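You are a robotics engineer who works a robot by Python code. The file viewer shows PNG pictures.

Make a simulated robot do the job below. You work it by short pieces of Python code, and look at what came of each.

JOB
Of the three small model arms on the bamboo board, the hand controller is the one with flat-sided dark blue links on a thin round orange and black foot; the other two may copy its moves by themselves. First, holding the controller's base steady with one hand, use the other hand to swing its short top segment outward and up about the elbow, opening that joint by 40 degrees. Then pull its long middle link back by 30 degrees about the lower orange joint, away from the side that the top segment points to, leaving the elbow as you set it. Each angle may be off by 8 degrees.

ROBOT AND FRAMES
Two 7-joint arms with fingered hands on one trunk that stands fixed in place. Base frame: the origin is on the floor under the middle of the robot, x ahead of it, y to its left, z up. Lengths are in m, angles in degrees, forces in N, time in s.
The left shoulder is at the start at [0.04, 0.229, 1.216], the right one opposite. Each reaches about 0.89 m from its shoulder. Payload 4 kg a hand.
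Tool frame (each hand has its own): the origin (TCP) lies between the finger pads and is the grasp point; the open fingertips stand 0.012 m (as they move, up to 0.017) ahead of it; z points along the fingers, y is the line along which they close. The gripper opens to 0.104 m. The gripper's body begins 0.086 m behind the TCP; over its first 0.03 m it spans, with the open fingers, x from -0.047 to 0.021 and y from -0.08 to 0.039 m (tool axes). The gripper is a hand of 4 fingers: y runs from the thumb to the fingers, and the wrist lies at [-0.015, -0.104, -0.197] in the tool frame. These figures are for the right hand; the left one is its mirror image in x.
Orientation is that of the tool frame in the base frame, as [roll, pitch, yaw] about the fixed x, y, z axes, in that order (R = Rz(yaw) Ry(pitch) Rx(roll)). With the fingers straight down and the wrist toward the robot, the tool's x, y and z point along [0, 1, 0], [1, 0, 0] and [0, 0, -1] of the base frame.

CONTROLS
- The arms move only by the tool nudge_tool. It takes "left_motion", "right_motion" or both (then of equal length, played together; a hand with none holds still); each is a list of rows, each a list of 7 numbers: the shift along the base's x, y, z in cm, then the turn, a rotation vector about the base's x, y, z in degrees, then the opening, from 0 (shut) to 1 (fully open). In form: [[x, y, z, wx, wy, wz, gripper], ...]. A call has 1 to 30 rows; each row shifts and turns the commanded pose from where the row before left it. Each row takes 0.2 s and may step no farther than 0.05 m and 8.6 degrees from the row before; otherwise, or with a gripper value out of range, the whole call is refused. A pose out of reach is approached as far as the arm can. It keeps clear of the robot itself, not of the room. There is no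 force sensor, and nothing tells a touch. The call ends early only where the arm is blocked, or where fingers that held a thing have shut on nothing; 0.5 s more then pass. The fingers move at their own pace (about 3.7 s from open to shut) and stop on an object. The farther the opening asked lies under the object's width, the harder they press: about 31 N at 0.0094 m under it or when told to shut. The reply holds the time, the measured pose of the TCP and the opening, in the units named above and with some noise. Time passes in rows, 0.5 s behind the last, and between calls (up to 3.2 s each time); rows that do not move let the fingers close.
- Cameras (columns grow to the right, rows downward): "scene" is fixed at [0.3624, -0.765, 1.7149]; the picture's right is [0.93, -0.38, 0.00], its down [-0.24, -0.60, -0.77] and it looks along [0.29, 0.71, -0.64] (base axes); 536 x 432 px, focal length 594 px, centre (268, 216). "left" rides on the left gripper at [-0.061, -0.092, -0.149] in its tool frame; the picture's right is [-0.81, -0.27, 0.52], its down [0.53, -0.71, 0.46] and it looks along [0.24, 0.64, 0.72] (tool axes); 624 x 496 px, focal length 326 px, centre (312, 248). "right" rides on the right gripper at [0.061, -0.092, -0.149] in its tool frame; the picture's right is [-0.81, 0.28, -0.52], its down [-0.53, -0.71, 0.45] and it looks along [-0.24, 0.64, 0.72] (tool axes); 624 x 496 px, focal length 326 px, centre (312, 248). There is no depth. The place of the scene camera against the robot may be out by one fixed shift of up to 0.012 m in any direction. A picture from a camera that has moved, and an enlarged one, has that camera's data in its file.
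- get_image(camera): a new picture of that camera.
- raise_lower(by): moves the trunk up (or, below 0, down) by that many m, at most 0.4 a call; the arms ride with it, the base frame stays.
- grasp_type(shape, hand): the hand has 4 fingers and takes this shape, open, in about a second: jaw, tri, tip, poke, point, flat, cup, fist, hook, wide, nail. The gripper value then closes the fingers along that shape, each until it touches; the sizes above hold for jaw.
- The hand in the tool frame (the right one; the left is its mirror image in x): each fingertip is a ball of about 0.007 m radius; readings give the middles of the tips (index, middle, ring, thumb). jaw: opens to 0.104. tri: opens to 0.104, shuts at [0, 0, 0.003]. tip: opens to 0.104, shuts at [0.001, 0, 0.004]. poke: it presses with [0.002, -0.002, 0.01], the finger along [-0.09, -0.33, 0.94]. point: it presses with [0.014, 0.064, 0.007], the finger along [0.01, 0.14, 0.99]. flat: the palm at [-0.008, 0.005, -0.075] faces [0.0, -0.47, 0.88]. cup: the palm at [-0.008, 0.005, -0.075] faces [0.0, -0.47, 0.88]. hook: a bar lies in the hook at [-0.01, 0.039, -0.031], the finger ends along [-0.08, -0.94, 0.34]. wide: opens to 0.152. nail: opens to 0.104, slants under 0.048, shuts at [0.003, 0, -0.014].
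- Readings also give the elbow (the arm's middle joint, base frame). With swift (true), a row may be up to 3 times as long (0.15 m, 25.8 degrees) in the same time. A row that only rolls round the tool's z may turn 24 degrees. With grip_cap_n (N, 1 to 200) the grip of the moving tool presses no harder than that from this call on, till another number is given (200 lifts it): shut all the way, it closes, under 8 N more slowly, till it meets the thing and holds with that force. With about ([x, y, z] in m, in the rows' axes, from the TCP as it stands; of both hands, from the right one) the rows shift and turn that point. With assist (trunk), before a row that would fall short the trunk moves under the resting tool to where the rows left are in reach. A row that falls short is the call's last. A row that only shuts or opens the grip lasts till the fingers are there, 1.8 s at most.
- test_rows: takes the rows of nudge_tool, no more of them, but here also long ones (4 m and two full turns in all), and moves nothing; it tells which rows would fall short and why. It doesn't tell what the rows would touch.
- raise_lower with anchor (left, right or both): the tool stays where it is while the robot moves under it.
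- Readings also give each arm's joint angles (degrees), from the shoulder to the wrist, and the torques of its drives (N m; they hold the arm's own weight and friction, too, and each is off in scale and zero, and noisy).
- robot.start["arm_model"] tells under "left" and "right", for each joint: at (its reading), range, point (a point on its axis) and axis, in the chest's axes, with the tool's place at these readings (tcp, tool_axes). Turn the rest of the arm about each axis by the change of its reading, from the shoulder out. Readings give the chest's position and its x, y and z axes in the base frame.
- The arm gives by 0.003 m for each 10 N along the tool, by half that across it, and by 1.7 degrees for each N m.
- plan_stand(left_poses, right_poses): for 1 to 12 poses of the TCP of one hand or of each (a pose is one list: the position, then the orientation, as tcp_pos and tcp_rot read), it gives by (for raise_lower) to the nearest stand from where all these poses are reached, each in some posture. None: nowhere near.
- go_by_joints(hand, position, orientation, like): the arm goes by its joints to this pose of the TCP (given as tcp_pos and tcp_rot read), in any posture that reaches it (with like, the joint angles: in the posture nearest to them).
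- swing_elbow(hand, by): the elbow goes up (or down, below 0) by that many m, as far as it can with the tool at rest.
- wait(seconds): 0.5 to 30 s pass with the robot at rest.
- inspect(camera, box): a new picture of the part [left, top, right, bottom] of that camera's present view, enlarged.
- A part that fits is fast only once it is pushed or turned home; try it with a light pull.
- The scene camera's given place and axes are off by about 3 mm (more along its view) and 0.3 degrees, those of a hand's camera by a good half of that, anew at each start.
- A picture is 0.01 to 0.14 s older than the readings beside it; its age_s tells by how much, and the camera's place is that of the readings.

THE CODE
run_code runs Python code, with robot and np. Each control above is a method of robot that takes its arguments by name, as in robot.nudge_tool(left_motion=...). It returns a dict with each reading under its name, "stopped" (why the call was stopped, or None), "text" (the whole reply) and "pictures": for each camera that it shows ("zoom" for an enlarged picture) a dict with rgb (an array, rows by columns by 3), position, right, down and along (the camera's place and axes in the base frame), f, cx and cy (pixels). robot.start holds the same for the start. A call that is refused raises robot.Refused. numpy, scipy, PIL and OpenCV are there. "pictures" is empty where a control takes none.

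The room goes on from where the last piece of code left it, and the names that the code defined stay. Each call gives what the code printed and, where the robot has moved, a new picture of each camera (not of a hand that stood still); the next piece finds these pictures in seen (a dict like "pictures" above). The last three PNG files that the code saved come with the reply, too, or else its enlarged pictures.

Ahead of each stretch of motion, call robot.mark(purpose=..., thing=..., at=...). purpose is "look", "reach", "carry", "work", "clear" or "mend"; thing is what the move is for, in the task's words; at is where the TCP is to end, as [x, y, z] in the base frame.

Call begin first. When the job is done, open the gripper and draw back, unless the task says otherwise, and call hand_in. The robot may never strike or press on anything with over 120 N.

Request:
begin()

```text
The code runs in /workdir/runs/start0.
time_s: 0.0
left_tcp_pos: [0.4534, -0.0194, 1.3536]
left_tcp_rot: [-179.9, -0.1, 90.0]
left_opening: 0.1036
left_shape: jaw
left_fingertips: [[-0.0061, 0.0583, 0.0028], [0.0108, 0.059, 0.0039], [0.0276, 0.0598, 0.0003], [-0.0002, -0.0585, 0.0019]]
left_joint angles: [138.6, 15.7, -88.5, 91.8, 100.6, -94.1, 76.5]
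left_joint torques: [16.29, 1.41, 5.61, -3.64, -0.68, 0.19, -0.05]
left_elbow: [0.2652, 0.2908, 1.4714]
right_tcp_pos: [0.347, -0.4541, 1.2987]
right_tcp_rot: [-180.0, 0.2, 90.0]
right_opening: 0.1036
right_shape: jaw
right_fingertips: [[0.006, 0.0584, 0.002], [-0.0114, 0.0591, 0.0033], [-0.027, 0.0585, -0.0003], [0.0002, -0.0589, 0.002]]
right_joint angles: [45.0, 99.3, 5.6, 113.2, 103.6, -98.1, 23.8]
right_joint torques: [3.4, 11.41, 7.75, -2.16, -0.26, 0.76, 0.05]
right_elbow: [0.0214, -0.5652, 1.277]
trunk travel left (down, up): [-0.421, 0.086]
chest position: [0.0167, -0.0009, 1.2151]
chest axes: [[0.9999, -0.0002, -0.0133], [0.0002, 1.0, 0.0], [0.0133, 0.0, 0.9999]]
at 0 s; pictures: scene, right, left
```

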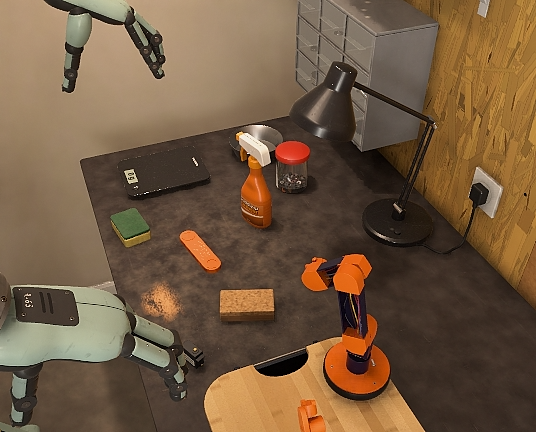

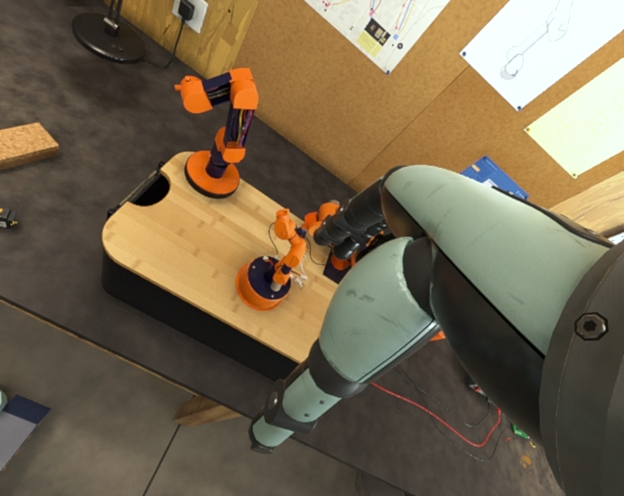

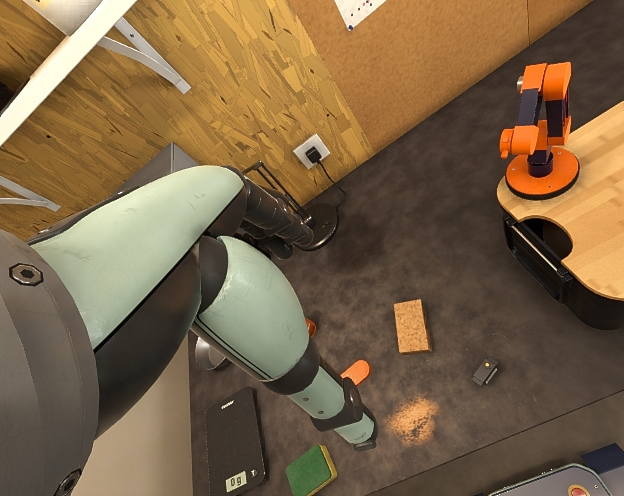

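```python
import json
print(robot.start.keys())
print(robot.start['arm_model'])
for k,v in robot.start['pictures'].items():
    print(k,{a:(b if a!='rgb' else b.shape) for a,b in v.items()})
z1=robot.inspect(camera='scene',box=[280,240,420,410])
z2=robot.inspect(camera='right',box=[150,55,290,210])
z3=robot.inspect(camera='left',box=[470,50,620,210])
for z in (z1,z2,z3):
    print(z['text']); print({a:(b if a!='rgb' else b.shape) for a,b in z['pictures']['zoom'].items()})
```

```text
dict_keys(['stopped', 'text', 'time_s', 'left_tcp_pos', 'left_tcp_rot', 'left_opening', 'left_shape', 'left_fingertips', 'left_joint angles', 'left_joint torques', 'left_elbow', 'right_tcp_pos', 'right_tcp_rot', 'right_opening', 'right_shape', 'right_fingertips', 'right_joint angles', 'right_joint torques', 'right_elbow', 'trunk travel left (down, up)', 'chest position', 'chest axes', 'pictures', 'arm_model'])
{'left': {'at': [138.61, 15.73, -88.51, 91.78, 100.55, -94.14, 76.54], 'range': [[-66.0, 170.0], [-23.0, 147.0], [-147.0, 147.0], [2.0, 144.0], [-164.0, 164.0], [-115.0, 115.0], [-172.0, 172.0]], 'point': [[0.0238, 0.158, 0.0007], [0.0238, 0.2289, 0.0007], [0.0886, 0.257, 0.0762], [0.2445, 0.2931, 0.2591], [0.2776, 0.2025, 0.3017], [0.307, -0.0057, 0.3446], [0.3413, -0.0056, 0.3016]], 'axis': [[0.0, -1.0, 0.0], [-0.7589, 0.0, 0.6512], [-0.6268, -0.2711, -0.7305], [0.7633, -0.025, -0.6456], [-0.1372, 0.9702, -0.1998], [-0.7604, -0.2324, -0.6064], [-0.6232, -0.0015, 0.7821]], 'slides': [False, False, False, False, False, False, False], 'tcp': [0.4168, -0.0203, 0.1502], 'tool_axes': [[-0.0006, 1.0, 0.0015], [0.9996, 0.0006, 0.027], [0.027, 0.0015, -0.9996]]}, 'right': {'at': [45.0, 99.32, 5.61, 113.17, 103.61, -98.14, 23.76], 'range': [[-66.0, 170.0], [-23.0, 147.0], [-147.0, 147.0], [2.0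, 144.0], [-164.0, 164.0], [-115.0, 115.0], [-172.0, 172.0]], 'point': [[0.0238, -0.1579, 0.0007], [0.0238, -0.2289, 0.0007], [0.0118, -0.3308, 0.0124], [0.0029, -0.5683, 0.0634], [0.0697, -0.5551, 0.1438], [0.2028, -0.4686, 0.2882], [0.237, -0.4688, 0.2451]], 'axis': [[0.0, -1.0, 0.0], [-0.6977, 0.0, -0.7164], [-0.1161, -0.9868, 0.1131], [-0.7718, 0.1613, 0.6151], [0.6204, 0.4029, 0.6729], [0.317, -0.9136, 0.2547], [0.6223, -0.0023, -0.7827]], 'slides': [False, False, False, False, False, False, False], 'tcp': [0.3123, -0.4543, 0.0936], 'tool_axes': [[-0.0017, 1.0, -0.0043], [0.9997, 0.0018, 0.0259], [0.026, -0.0043, -0.9997]]}}
scene {'position': array([ 0.3624, -0.765 ,  1.7149]), 'right': array([ 0.9267, -0.3758,  0.    ]), 'down': array([-0.2414, -0.5953, -0.7664]), 'along': array([ 0.288 ,  0.7102, -0.6424]), 'f': 593.5, 'cx': 268.0, 'cy': 216.0, 'age_s': 0.035, 'rgb': (432, 536, 3)}
right {'position': array([ 0.2552, -0.393 ,  1.4485]), 'right': array([ 0.2752, -0.8086,  0.52  ]), 'down': array([-0.7128, -0.5346, -0.454 ]), 'along': array([ 0.6451, -0.2457, -0.7236]), 'f': 325.6, 'cx': 312.0, 'cy': 248.0, 'age_s': 0.043, 'rgb': (496, 624, 3)}
left {'position': array([ 0.3606, -0.0826,  1.5017]), 'right': array([-0.2756, -0.8101, -0.5176]), 'down': array([-0.713 ,  0.5334, -0.4552]), 'along': array([ 0.6448,  0.2436, -0.7245]), 'f': 325.6, 'cx': 312.0, 'cy': 248.0, 'age_s': 0.047, 'rgb': (496, 624, 3)}
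2.54 times; it has an f, cx and cy of its own
{'position': array([ 0.3624, -0.765 ,  1.7149]), 'right': array([ 0.9267, -0.3758,  0.    ]), 'down': array([-0.2414, -0.5953, -0.7664]), 'along': array([ 0.288 ,  0.7102, -0.6424]), 'f': 1508.1, 'cx': 59.6, 'cy': -61.0, 'age_s': 0.035, 'rgb': (432, 536, 3)}
3.20 times; it has an f, cx and cy of its own
{'position': array([ 0.2552, -0.393 ,  1.4485]), 'right': array([ 0.2752, -0.8086,  0.52  ]), 'down': array([-0.7128, -0.5346, -0.454 ]), 'along': array([ 0.6451, -0.2457, -0.7236]), 'f': 1041.9, 'cx': 606.4, 'cy': 617.6, 'age_s': 0.043, 'rgb': (496, 624, 3)}
3.10 times; it has an f, cx and cy of its own
{'position': array([ 0.3606, -0.0826,  1.5017]), 'right': array([-0.2756, -0.8101, -0.5176]), 'down': array([-0.713 ,  0.5334, -0.4552]), 'along': array([ 0.6448,  0.2436, -0.7245]), 'f': 1009.4, 'cx': -343.2, 'cy': 613.8, 'age_s': 0.047, 'rgb': (496, 624, 3)}
at 0 s; pictures: 002_zoom.png, 003_zoom.png, 004_zoom.png
```

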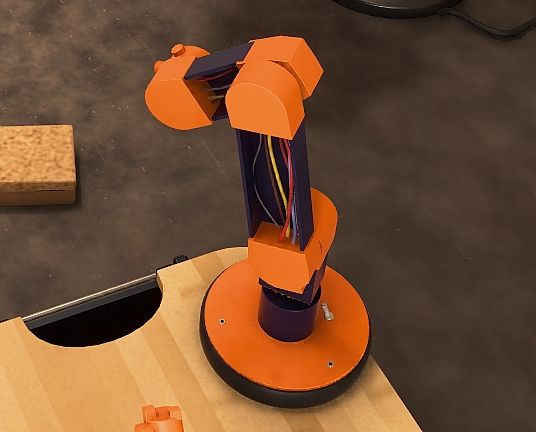

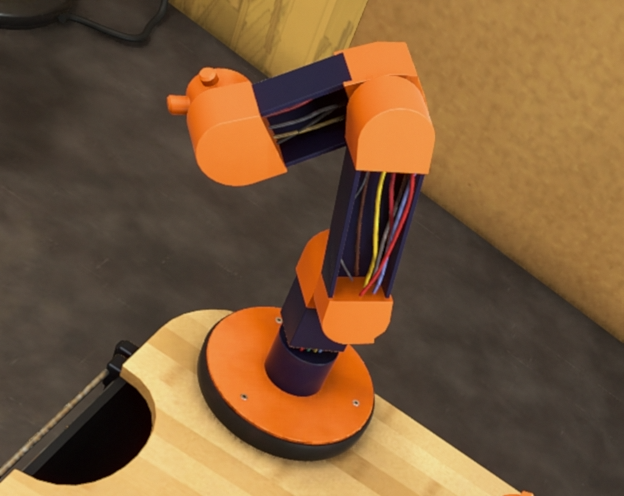

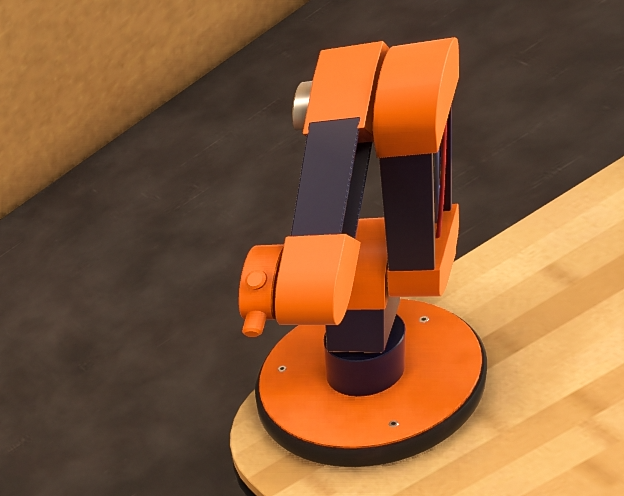

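```python
from PIL import Image, ImageDraw
import cv2
from scipy.spatial.transform import Rotation as Rot
Z={}
def zoom(name,cam,box,save=True):
    z=robot.inspect(camera=cam,box=box)['pictures']['zoom']; Z[name]=z
    if save:
        im=Image.fromarray(np.asarray(z['rgb']).astype(np.uint8)); im=im.resize((im.width*2,im.height*2),Image.BICUBIC); im.save(name+'.png')
    return z
Z['s0']=z1['pictures']['zoom'];Z['r0']=z2['pictures']['zoom'];Z['l0']=z3['pictures']['zoom']
for k,v in robot.start['pictures'].items(): Z[k+'_start']=v
def ray(c,uv):
    d=np.array(c['along'])+np.array(c['right'])*(uv[0]-c['cx'])/c['f']+np.array(c['down'])*(uv[1]-c['cy'])/c['f']
    return np.array(c['position']),d/np.linalg.norm(d)
def proj(c,P):
    P=np.asarray(P)-np.array(c['position'])
    z=P@np.array(c['along'])
    return np.stack([c['cx']+c['f']*(P@np.array(c['right']))/z,c['cy']+c['f']*(P@np.array(c['down']))/z],-1)
def tri(obs):
    A=np.zeros((3,3));b=np.zeros(3)
    for c,uv in obs:
        o,d=ray(c,uv);M=np.eye(3)-np.outer(d,d);A+=M;b+=M@o
    P=np.linalg.solve(A,b)
    return P,[np.round(proj(c,P)-uv,1) for c,uv in obs]
def onz(c,uv,z):
    o,d=ray(c,uv);return o+d*(z-o[2])/d[2]
np.set_printoptions(precision=4,suppress=True,linewidth=150)
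zoom('s1','scene',[295,245,385,317]);zoom('r1','right',[165,55,269,138]);zoom('l1','left',[480,55,605,165])
print(tri([(Z['s0'],(222,321)),(Z['r0'],(244,397)),(Z['l0'],(394,423))]))
print(tri([(Z['s0'],(330,364)),(Z['r0'],(356,403)),(Z['l0'],(424,319))]))
print(tri([(Z['r0'],(279,320)),(Z['l0'],(282,368))]))
```

```text
(array([ 0.6512, -0.31  ,  0.9873]), [array([ 4.3, -7.4]), array([-0.3,  5.8]), array([3.6, 2.2])])
(array([ 0.6947, -0.3587,  0.9871]), [array([ 4.4, -7.8]), array([-0.7,  5.6]), array([3.7, 1.8])])
(array([ 0.7159, -0.2954,  0.9901]), [array([-0.8,  0.6]), array([-0.1, -1. ])])
at 0 s; pictures: s1.png, r1.png, l1.png
```

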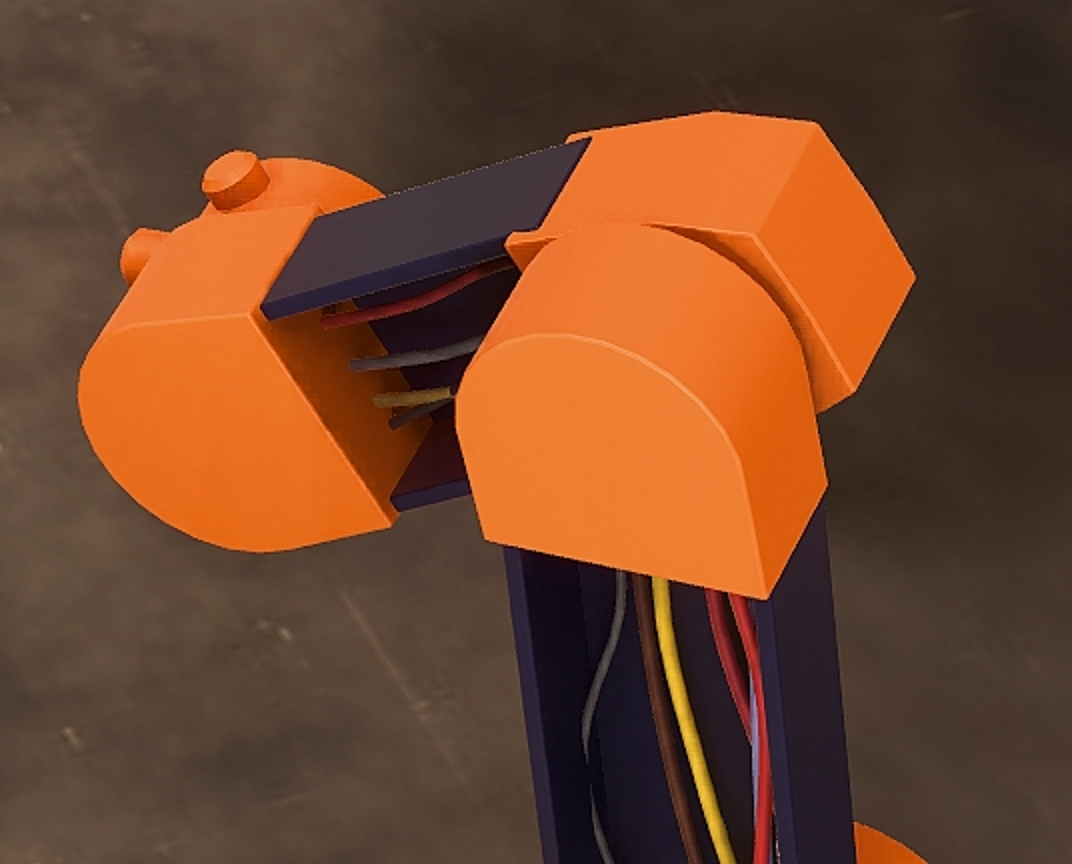

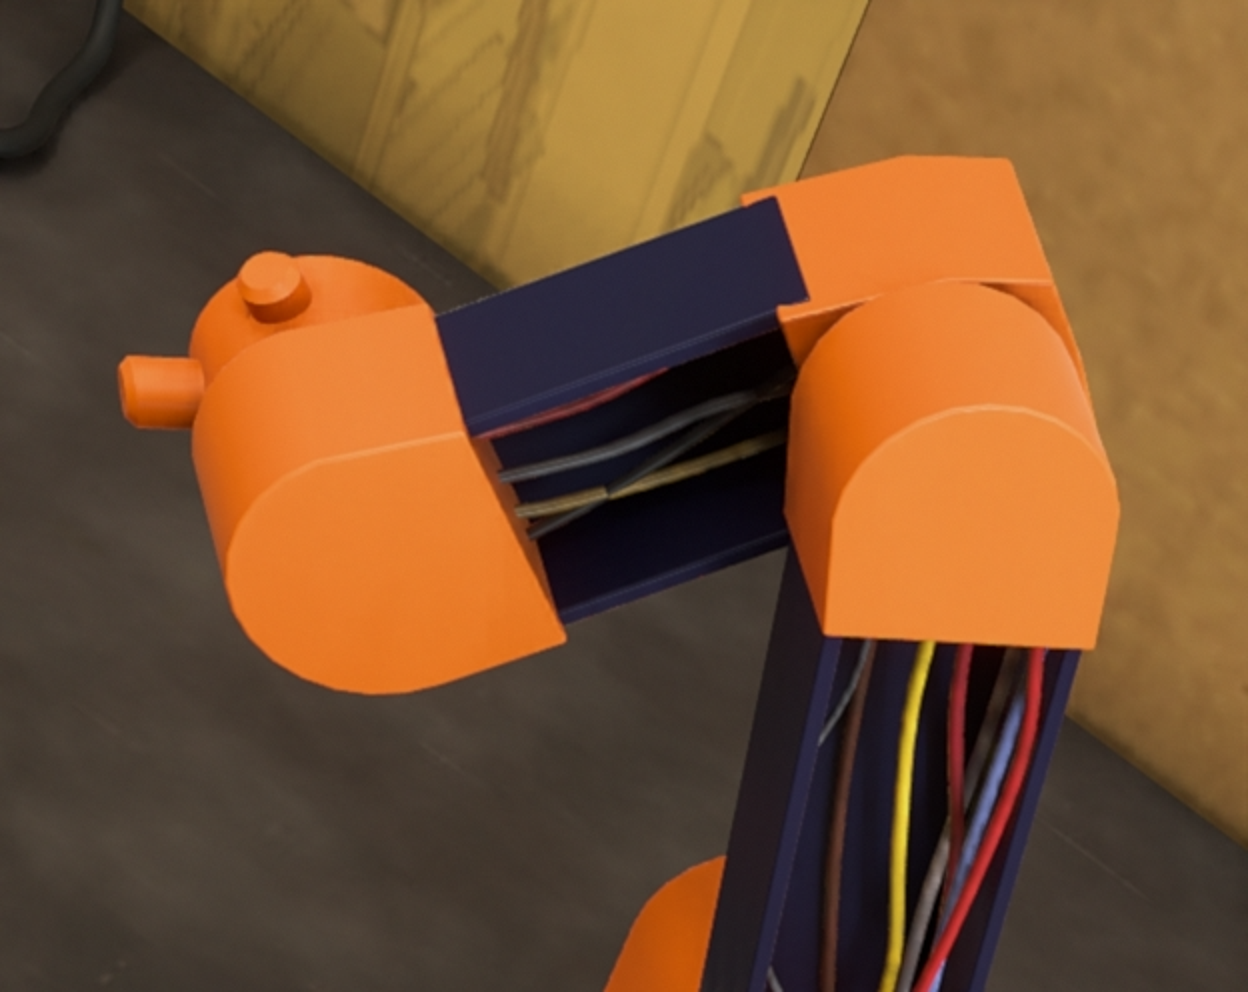

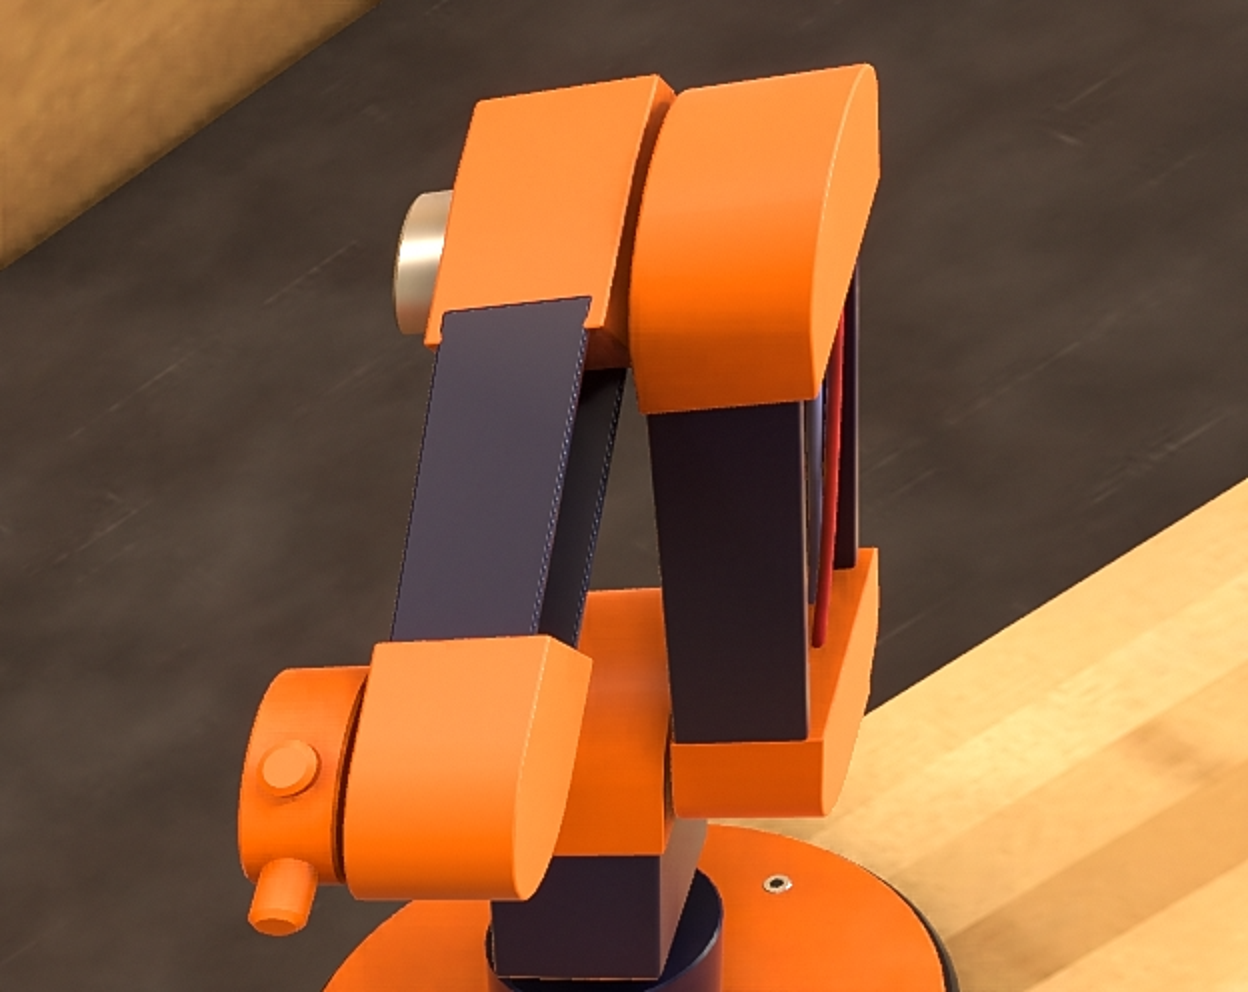

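```python
zoom('s2','scene',[305,315,415,405]);zoom('r2','right',[165,122,269,205]);zoom('l2','left',[488,115,602,205])
```

```text
at 0 s; pictures: s2.png, r2.png, l2.png
```

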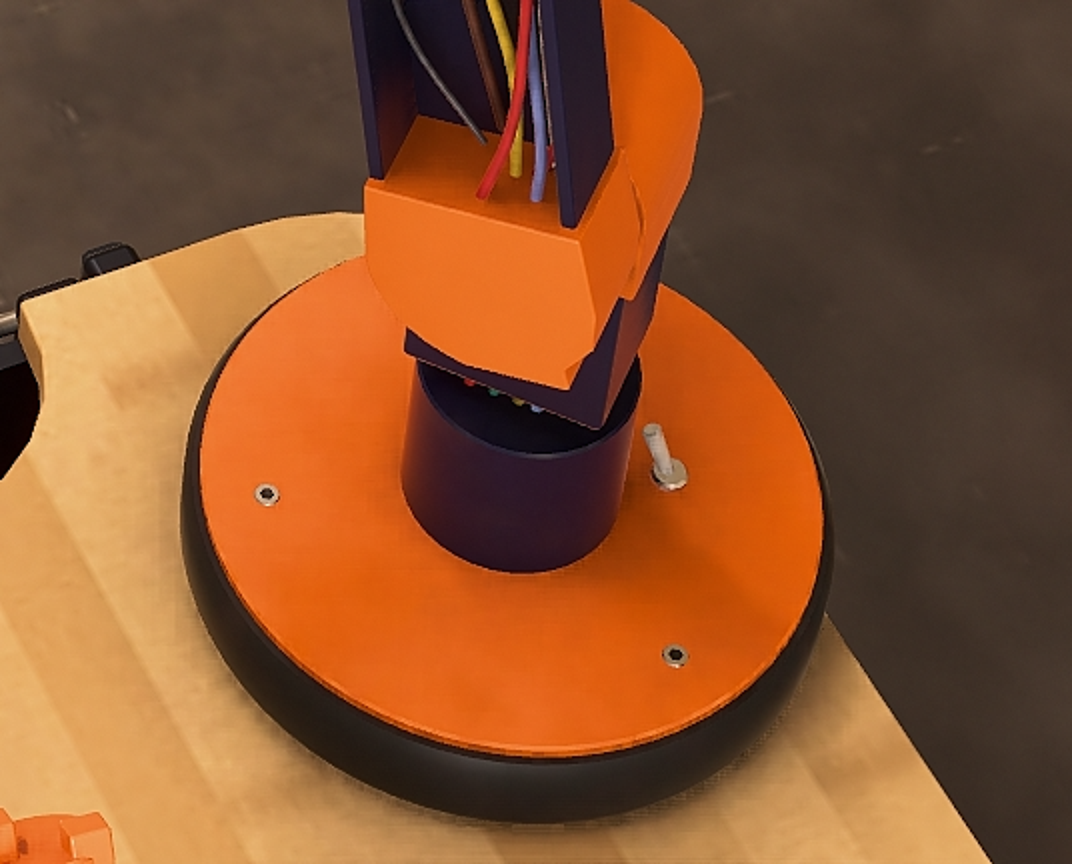

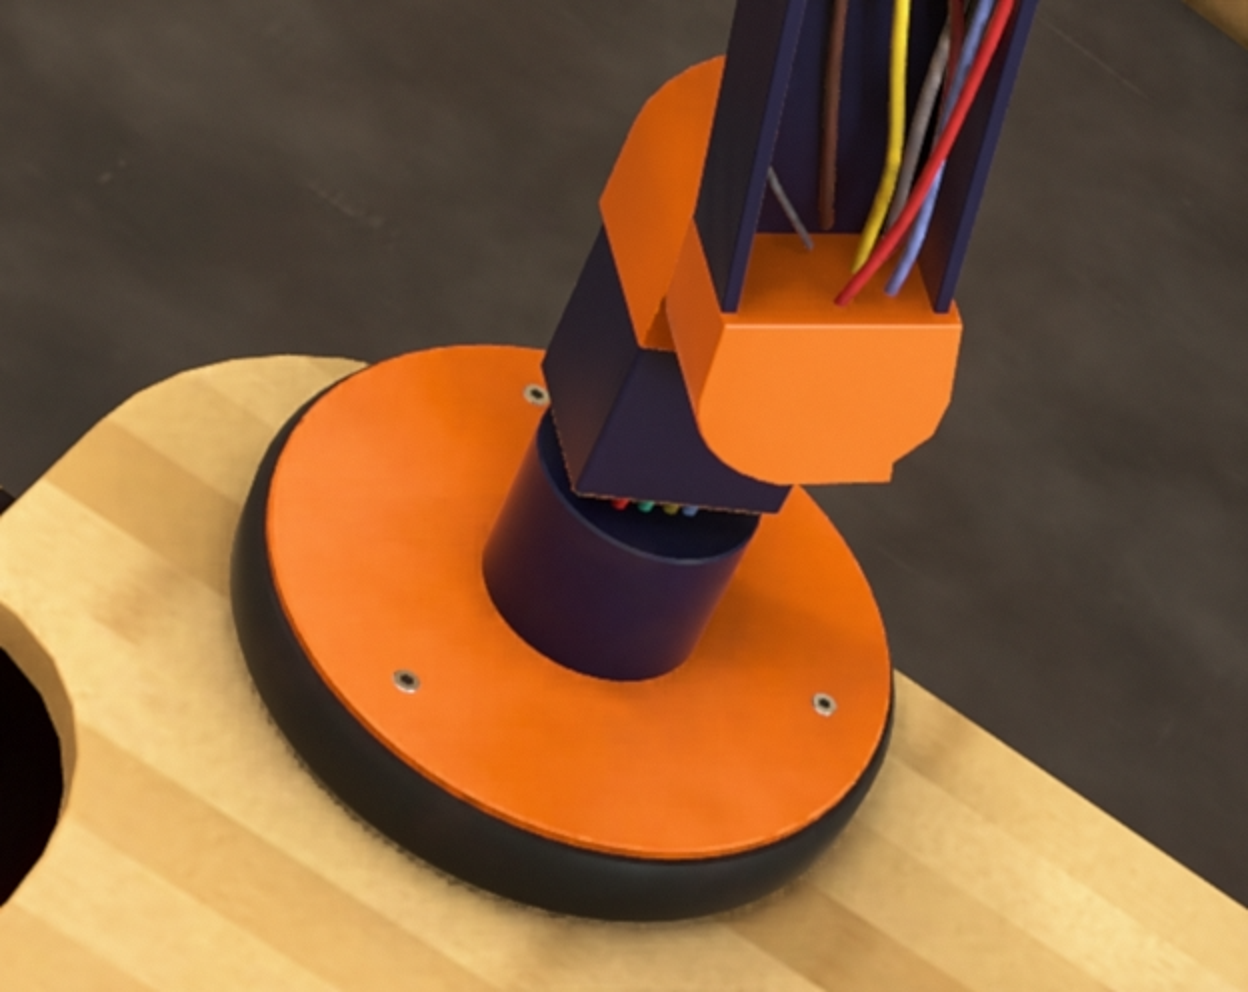

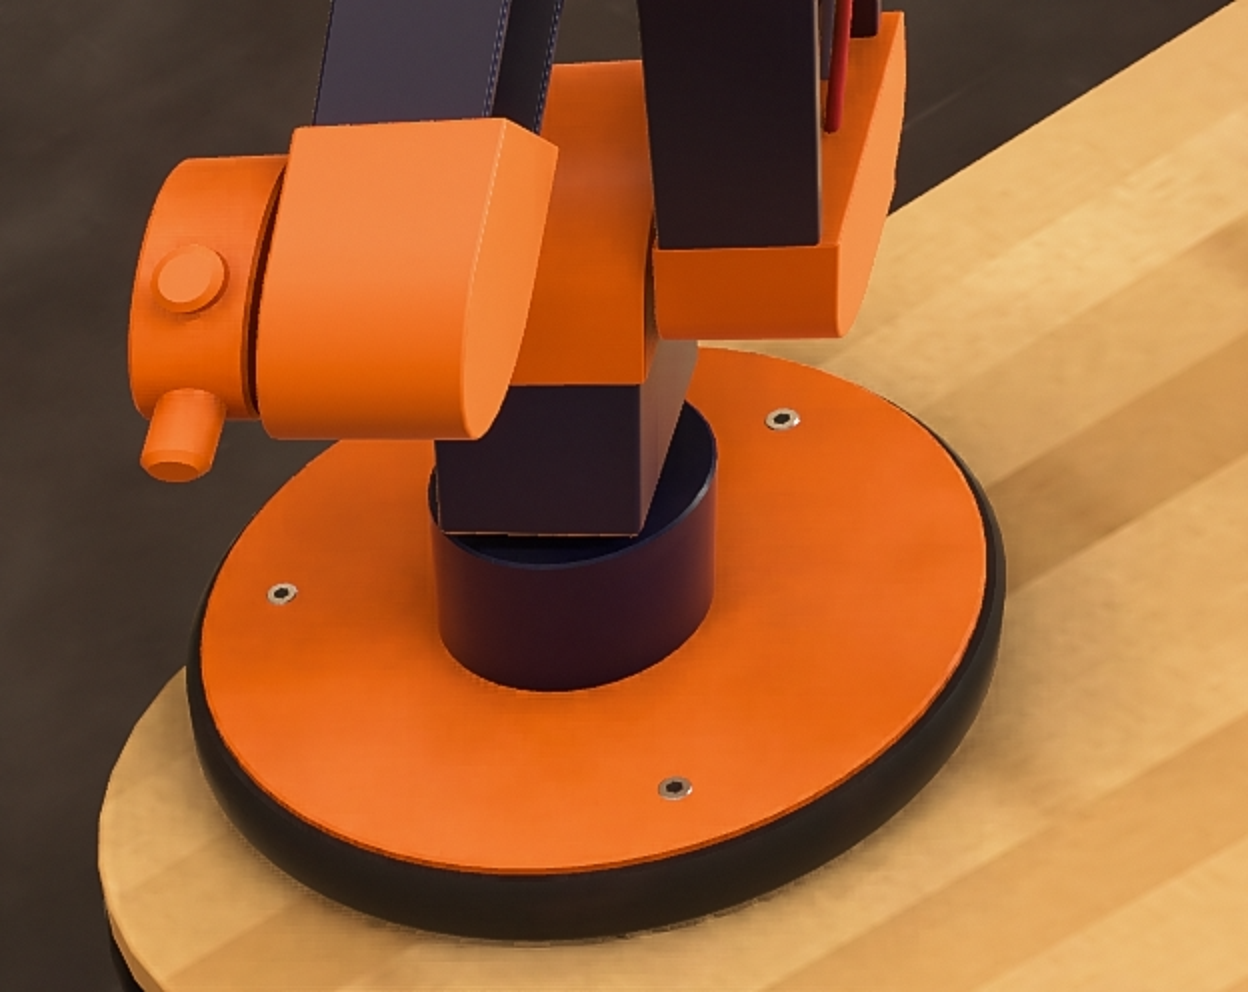

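```python
from scipy.optimize import least_squares
obs={
'scrA':{'s2':(266,494),'r2':(406,680),'l2':(674,788)},
'scrB':{'s2':(675,655),'r2':(824,703),'l2':(782,419)},
'scrC':{'r2':(536,394),'l2':(282,593)},
'lo_fo':{'s2':(366,186),'r2':(726,324),'l2':(836,246)},
'lo_bo':{'s2':(579,241),'r2':(961,324),'l2':(903,12)},
'lo_fi':{'r2':(694,220),'l2':(657,250)},
'el_fo':{'s1':(485,539),'r1':(827,634),'l1':(813,398)},
'el_bo':{'s1':(765,599),'r1':(1094,648)},
'el_fi':{'r1':(785,510),'l1':(641,413)},
'wr_uo':{'s1':(252,314),'r1':(466,432),'l1':(549,636)},
'wr_lo':{'s1':(391,526),'r1':(565,641),'l1':(591,659)},
'wr_ui':{'s1':(314,206),'r1':(430,305),'l1':(376,645)},
'btn1':{'s1':(228,172),'r1':(268,277),'l1':(288,767)},
'btn2':{'r1':(123,391),'l1':(277,925)},
'eb_tbo':{'s1':(755,235),'r1':(1052,284)},
'eb_tbi':{'s1':(818,123),'r1':(1010,160)},
'blue_ei':{'s1':(591,138),'r1':(775,197),'l1':(444,312)},
'blue_eo':{'s1':(538,229),'r1':(806,295),'l1':(590,296)},
'ped_fo':{'s2':(405,351),'r2':(577,492),'l2':(640,534)},
'ped_bo':{'s2':(601,429),'r2':(778,513)},
'ped_fi':{'r2':(543,368),'l2':(443,531)},
}
def adj(c,p):
    R=Rot.from_rotvec(p[3:6]).as_matrix()
    d=dict(c);d['position']=np.array(c['position'])+p[:3]
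    for k in('right','down','along'): d[k]=R@np.array(c[k])
    return d
names=list(obs)
P0=np.array([tri([(Z[k],np.array(v)/2) for k,v in obs[n].items()])[0] for n in names])
def res(x):
    cp={'s':x[0:6],'r':x[6:12],'l':x[12:18]};P=x[18:].reshape(-1,3);r=[]
    for n,p in zip(names,P):
        for k,v in obs[n].items(): r+=list((proj(adj(Z[k],cp[k[0]]),p)-np.array(v)/2)/1.0)
    r+=list(x[0:3]/0.008)+list(x[3:6]/np.radians(.3))
    for o in(6,12): r+=list(x[o:o+3]/0.002)+list(x[o+3:o+6]/np.radians(.2))
    return np.array(r)
s=least_squares(res,np.r_[np.zeros(18),P0.ravel()],loss='soft_l1',x_scale=0.001)
CP={'s':s.x[0:6],'r':s.x[6:12],'l':s.x[12:18]}
print(CP)
PT=dict(zip(names,s.x[18:].reshape(-1,3)))
for n in names: print(n,PT[n],[np.round(proj(adj(Z[k],CP[k[0]]),PT[n])-np.array(v)/2,1).tolist() for k,v in obs[n].items()])
```

```text
{'s': array([ 0.005 ,  0.0008,  0.0012,  0.0036, -0.0004, -0.0009]), 'r': array([-0.0004,  0.0002, -0.0006, -0.0026,  0.0003,  0.0003]), 'l': array([ 0.0002, -0.0002,  0.0005,  0.0004, -0.0002,  0.    ])}
scrA [ 0.6531 -0.3092  0.988 ] [[0.2, -0.2], [0.1, -0.0], [0.2, 0.3]]
scrB [ 0.6966 -0.358   0.9881] [[0.2, -0.3], [0.0, 0.1], [0.2, 0.2]]
scrC [ 0.7169 -0.2961  0.9882] [[-0.1, 0.1], [-0.0, -0.1]]
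lo_fo [ 0.6523 -0.3273  1.0826] [[-0.2, 0.3], [-0.3, 0.1], [-0.2, -0.5]]
lo_bo [ 0.6724 -0.3508  1.0884] [[-0.3, 0.0], [0.1, 0.2], [-0.3, -0.2]]
lo_fi [ 0.6661 -0.3158  1.0819] [[0.3, -0.2], [0.1, 0.4]]
el_fo [ 0.6424 -0.3154  1.1616] [[0.9, -0.0], [-0.8, -0.4], [0.8, 0.2]]
el_bo [ 0.6623 -0.339   1.1678] [[0.0, -0.1], [0.0, 0.1]]
el_fi [ 0.6559 -0.3032  1.162 ] [[-0.0, 0.0], [-0.0, -0.0]]
wr_uo [ 0.6341 -0.2748  1.1608] [[-0.5, 0.3], [0.1, 0.1], [-0.5, -0.6]]
wr_lo [ 0.6461 -0.289   1.1362] [[0.2, -0.1], [0.2, -0.2], [0.3, 0.6]]
wr_ui [ 0.6483 -0.262   1.1608] [[1.0, -0.0], [-1.8, -0.1], [0.7, -0.2]]
btn1 [ 0.6451 -0.2466  1.1535] [[-0.4, -0.1], [0.3, 0.3], [-0.4, -0.2]]
btn2 [ 0.6374 -0.2381  1.1349] [[0.1, -0.1], [0.0, 0.2]]
eb_tbo [ 0.6705 -0.3161  1.197 ] [[-0.0, 0.6], [-0.0, -0.5]]
eb_tbi [ 0.6848 -0.3039  1.1973] [[-0.0, 0.1], [-0.0, -0.1]]
blue_ei [ 0.6679 -0.2865  1.1859] [[0.2, -0.0], [-0.2, -0.1], [0.2, 0.1]]
blue_eo [ 0.656  -0.2967  1.186 ] [[-0.6, -1.0], [1.1, 1.4], [-0.5, 0.1]]
ped_fo [ 0.6697 -0.3164  1.0236] [[-0.4, 0.3], [0.0, 0.1], [-0.3, -0.4]]
ped_bo [ 0.6902 -0.3394  1.0228] [[-0.0, 0.1], [-0.0, -0.1]]
ped_fi [ 0.6875 -0.3016  1.0227] [[0.1, -0.0], [0.0, 0.1]]
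at 0 s; pictures: none, as the robot has not moved
```

```python
C=(PT['scrA']+PT['scrB']+PT['scrC'])/3
ds=[PT['lo_fo']-PT['lo_bo'],PT['el_fo']-PT['el_bo'],PT['ped_fo']-PT['ped_bo'],PT['wr_uo']-PT['eb_tbo'],PT['wr_ui']-PT['eb_tbi']]
print([np.degrees(np.arctan2(d[1],d[0])) for d in ds])
d=sum(ds);d[2]=0;U=d/np.linalg.norm(d);W=np.array([0,0,1.]);V=np.cross(U,W)
print(C,U,V,np.degrees(np.arctan2(U[1],U[0])))
def loc(P): P=np.asarray(P)-C;return np.stack([P@U,P@V,P@W],-1)
def glob(p): p=np.asarray(p,float);return C+p[...,0:1]*U+p[...,1:2]*V+p[...,2:3]*W
for n in names: print(n,loc(PT[n])*1000)
def cam(k): return adj(Z[k],CP[k[0]])
def onv(k,uv,v):
    o,d=ray(cam(k),np.array(uv)/2);t=(v-(o-C)@V)/(d@V);return loc(o+t*d)
def fitc(p):
    p=np.array(p);A=np.c_[2*p,np.ones(len(p))];b=(p**2).sum(1);x=np.linalg.lstsq(A,b,rcond=None)[0];r=np.sqrt(x[2]+x[0]**2+x[1]**2);return x[:2],r,np.linalg.norm(p-x[:2],axis=1)-r
vo=-0.0317
print('elbow cap r1');p=np.array([onv('r1',q,vo) for q in [(834,520),(850,475),(885,437),(935,413),(990,406),(1045,418),(1090,450),(1115,495)]]);print(p*1000,fitc(p[:,[0,2]]*1000))
print('elbow cap s1');p=np.array([onv('s1',q,vo) for q in [(456,415),(466,375),(500,346),(560,334),(620,350),(680,385),(720,425),(741,465)]]);print(p*1000,fitc(p[:,[0,2]]*1000))
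print('low block r2');p=np.array([onv('r2',q,vo) for q in [(726,324),(698,420),(712,452),(745,475),(790,484),(890,481),(893,462),(935,435),(952,395),(961,324)]]);print(p*1000)
print('low block s2');p=np.array([onv('s2',q,vo) for q in [(366,186),(366,260),(380,298),(410,330),(460,360),(567,388),(567,370),(592,350),(595,310),(579,241)]]);print(p*1000)
print('wrist r1');p=np.array([onv('r1',q,-0.0112) for q in [(325,460),(275,483),(238,530),(228,585),(250,640),(310,682),(380,694),(440,685)]]);print(p*1000,fitc(p[:,[0,2]]*1000))
print('pedcap s2');p=np.array([onv('s2',q,0.0115) for q in [(640,5),(675,35),(697,70),(703,105),(692,170)]]);print(p*1000)
print('pedcap r2');p=np.array([onv('r2',q,0.0115) for q in [(720,57),(680,72),(650,97),(632,130),(601,203)]]);print(p*1000)
for k,qs in {'s2':[(201,460),(240,345),(300,285),(230,590),(350,700),(550,752),(720,712),(805,610),(822,510),(780,385),(700,305)],'r2':[(268,520),(300,420),(400,352),(300,640),(420,770),(600,848),(780,840),(880,730),(870,580)],'l2':[(202,650),(240,540),(230,750),(350,835),(540,870),(750,820),(920,700),(987,560),(940,440),(800,365)]}.items():
    p=np.array([loc(onz(cam(k),np.array(q)/2,C[2]-0.0005)) for q in qs]);print(k,fitc(p[:,:2]*1000))
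print('switch',loc(onz(cam('s2'),np.array((670,475))/2,C[2]))*1000)
```

```text
[np.float64(130.50398116713563), np.float64(130.20992482534245), np.float64(131.92112365731322), np.float64(131.31653233266823), np.float64(131.07150527864954)]
[ 0.6889 -0.3211  0.9881] [-0.6567  0.7541  0.    ] [ 0.7541  0.6567 -0.    ] 131.04932422434277
scrA [ 32.4452 -19.1384  -0.0881]
scrB [-32.9108 -18.4313   0.0093]
scrC [ 0.4656 37.5698  0.0788]
lo_fo [ 19.3031 -31.6915  94.4442]
lo_bo [-11.6128 -31.9858 100.309 ]
lo_fi [ 18.8544 -13.6914  93.7725]
el_fo [ 34.7944 -31.3218 173.4998]
el_bo [  3.8958 -31.7745 179.7076]
el_fi [ 35.0957 -13.0858 173.8858]
wr_uo [ 70.8532 -10.8476 172.6255]
wr_lo [ 52.3199 -11.1826 148.0226]
wr_ui [ 71.1298   8.2319 172.6266]
btn1 [ 84.9181  15.9109 165.348 ]
btn2 [ 96.3802  15.6811 146.7786]
eb_tbo [ 15.7575 -10.5907 208.8447]
eb_tbi [ 15.6133   8.2534 209.1636]
blue_ei [ 39.8064   6.9265 197.7289]
blue_eo [ 39.9793  -8.7389 197.8866]
ped_fo [ 16.0946 -11.4236  35.4725]
ped_bo [-14.6955 -10.955   34.7098]
ped_fi [15.528  11.761  34.5291]
elbow cap r1
[[ 39.5864 -31.7    188.7313]
 [ 40.0127 -31.7    194.7924]
 [ 38.1391 -31.7    200.4462]
 [ 34.0743 -31.7    204.8146]
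 [ 28.665  -31.7    207.3136]
 [ 22.2406 -31.7    207.5694]
 [ 15.7031 -31.7    205.0928]
 [ 10.4648 -31.7    200.3032]] (array([ 24.3734, 192.1323]), np.float64(15.824554137770203), array([-0.236 ,  0.0395,  0.257 ,  0.1425, -0.0483, -0.2409, -0.2314,  0.3065]))
elbow cap s1
[[ 39.4421 -31.7    190.5377]
 [ 38.7863 -31.7    196.824 ]
 [ 35.4293 -31.7    202.6521]
 [ 29.15   -31.7    207.2681]
 [ 22.607  -31.7    207.9126]
 [ 15.8589 -31.7    205.8976]
 [ 11.1397 -31.7    202.2185]
 [  8.3879 -31.7    197.6009]] (array([ 23.5094, 192.0055]), np.float64(16.02908828823042), array([-0.0289, -0.0103, -0.0469,  0.2424, -0.0964, -0.1697,  0.0119,  0.0945]))
low block r2
[[ 19.2523 -31.7     94.4393]
 [ 16.7272 -31.7     75.8318]
 [ 12.7229 -31.7     69.8697]
 [  6.6481 -31.7     65.9628]
 [ -0.2142 -31.7     65.0735]
 [-14.0644 -31.7     67.802 ]
 [-12.9803 -31.7     71.7431]
 [-16.7736 -31.7     78.1043]
 [-15.9846 -31.7     86.3677]
 [-11.7467 -31.7    100.0365]]
low block s2
[[ 19.253  -31.7     94.5671]
 [ 17.9302 -31.7     78.9278]
 [ 15.2068 -31.7     71.928 ]
 [ 10.2587 -31.7     67.5305]
 [  2.4664 -31.7     65.257 ]
 [-13.2907 -31.7     68.2267]
 [-12.8776 -31.7     72.0771]
 [-15.8894 -31.7     78.3757]
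 [-15.3789 -31.7     86.9999]
 [-11.6277 -31.7     99.9681]]
wrist r1
[[ 84.2177 -11.2    165.3277]
 [ 88.4545 -11.2    161.0015]
 [ 90.6901 -11.2    153.8965]
 [ 90.0007 -11.2    146.3137]
 [ 85.9969 -11.2    139.3701]
 [ 78.2886 -11.2    135.0554]
 [ 70.3649 -11.2    135.2182]
 [ 64.214  -11.2    138.1526]] (array([ 74.1752, 151.653 ]), np.float64(16.900422448030685), array([ 0.0657,  0.1669, -0.2339, -0.1985,  0.1471,  0.1992, -0.0297, -0.1228]))
pedcap s2
[[ -5.255   11.5    100.943 ]
 [-10.9244  11.5     97.4147]
 [-14.8939  11.5     91.8762]
 [-16.6257  11.5     85.0837]
 [-16.7256  11.5     70.5514]]
pedcap r2
[[10.7094 11.5    98.2879]
 [15.0307 11.5    94.5287]
 [17.4847 11.5    89.3047]
 [17.9314 11.5    82.9441]
 [17.7684 11.5    68.7309]]
s2 (array([-0.2606, -0.4279]), np.float64(47.696847057640305), array([-0.3368, -0.3302,  0.0456,  0.7448, -0.0756, -0.4553,  0.5622, -0.2544, -0.414 ,  0.2121,  0.2841]))
r2 (array([ 0.0794, -0.3575]), np.float64(47.84846245508343), array([-0.3493, -0.2899,  0.2925,  0.132 ,  0.2768,  0.0177,  0.232 , -0.7842,  0.4592]))
l2 (array([-0.1191,  0.1094]), np.float64(47.20072953859648), array([-0.1107, -0.3783,  0.3876, -0.0834,  0.6299, -0.4033, -0.7765,  0.277 ,  0.5628, -0.125 ]))
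switch [-21.6119  11.8652  -0.    ]
at 0 s; pictures: none, as the robot has not moved
```

```python
zoom('r3','right',[200,170,400,330]);zoom('s3','scene',[190,290,366,432]);zoom('l3','left',[424,150,624,340])
```

```text
at 0 s; pictures: r3.png, s3.png, l3.png
```

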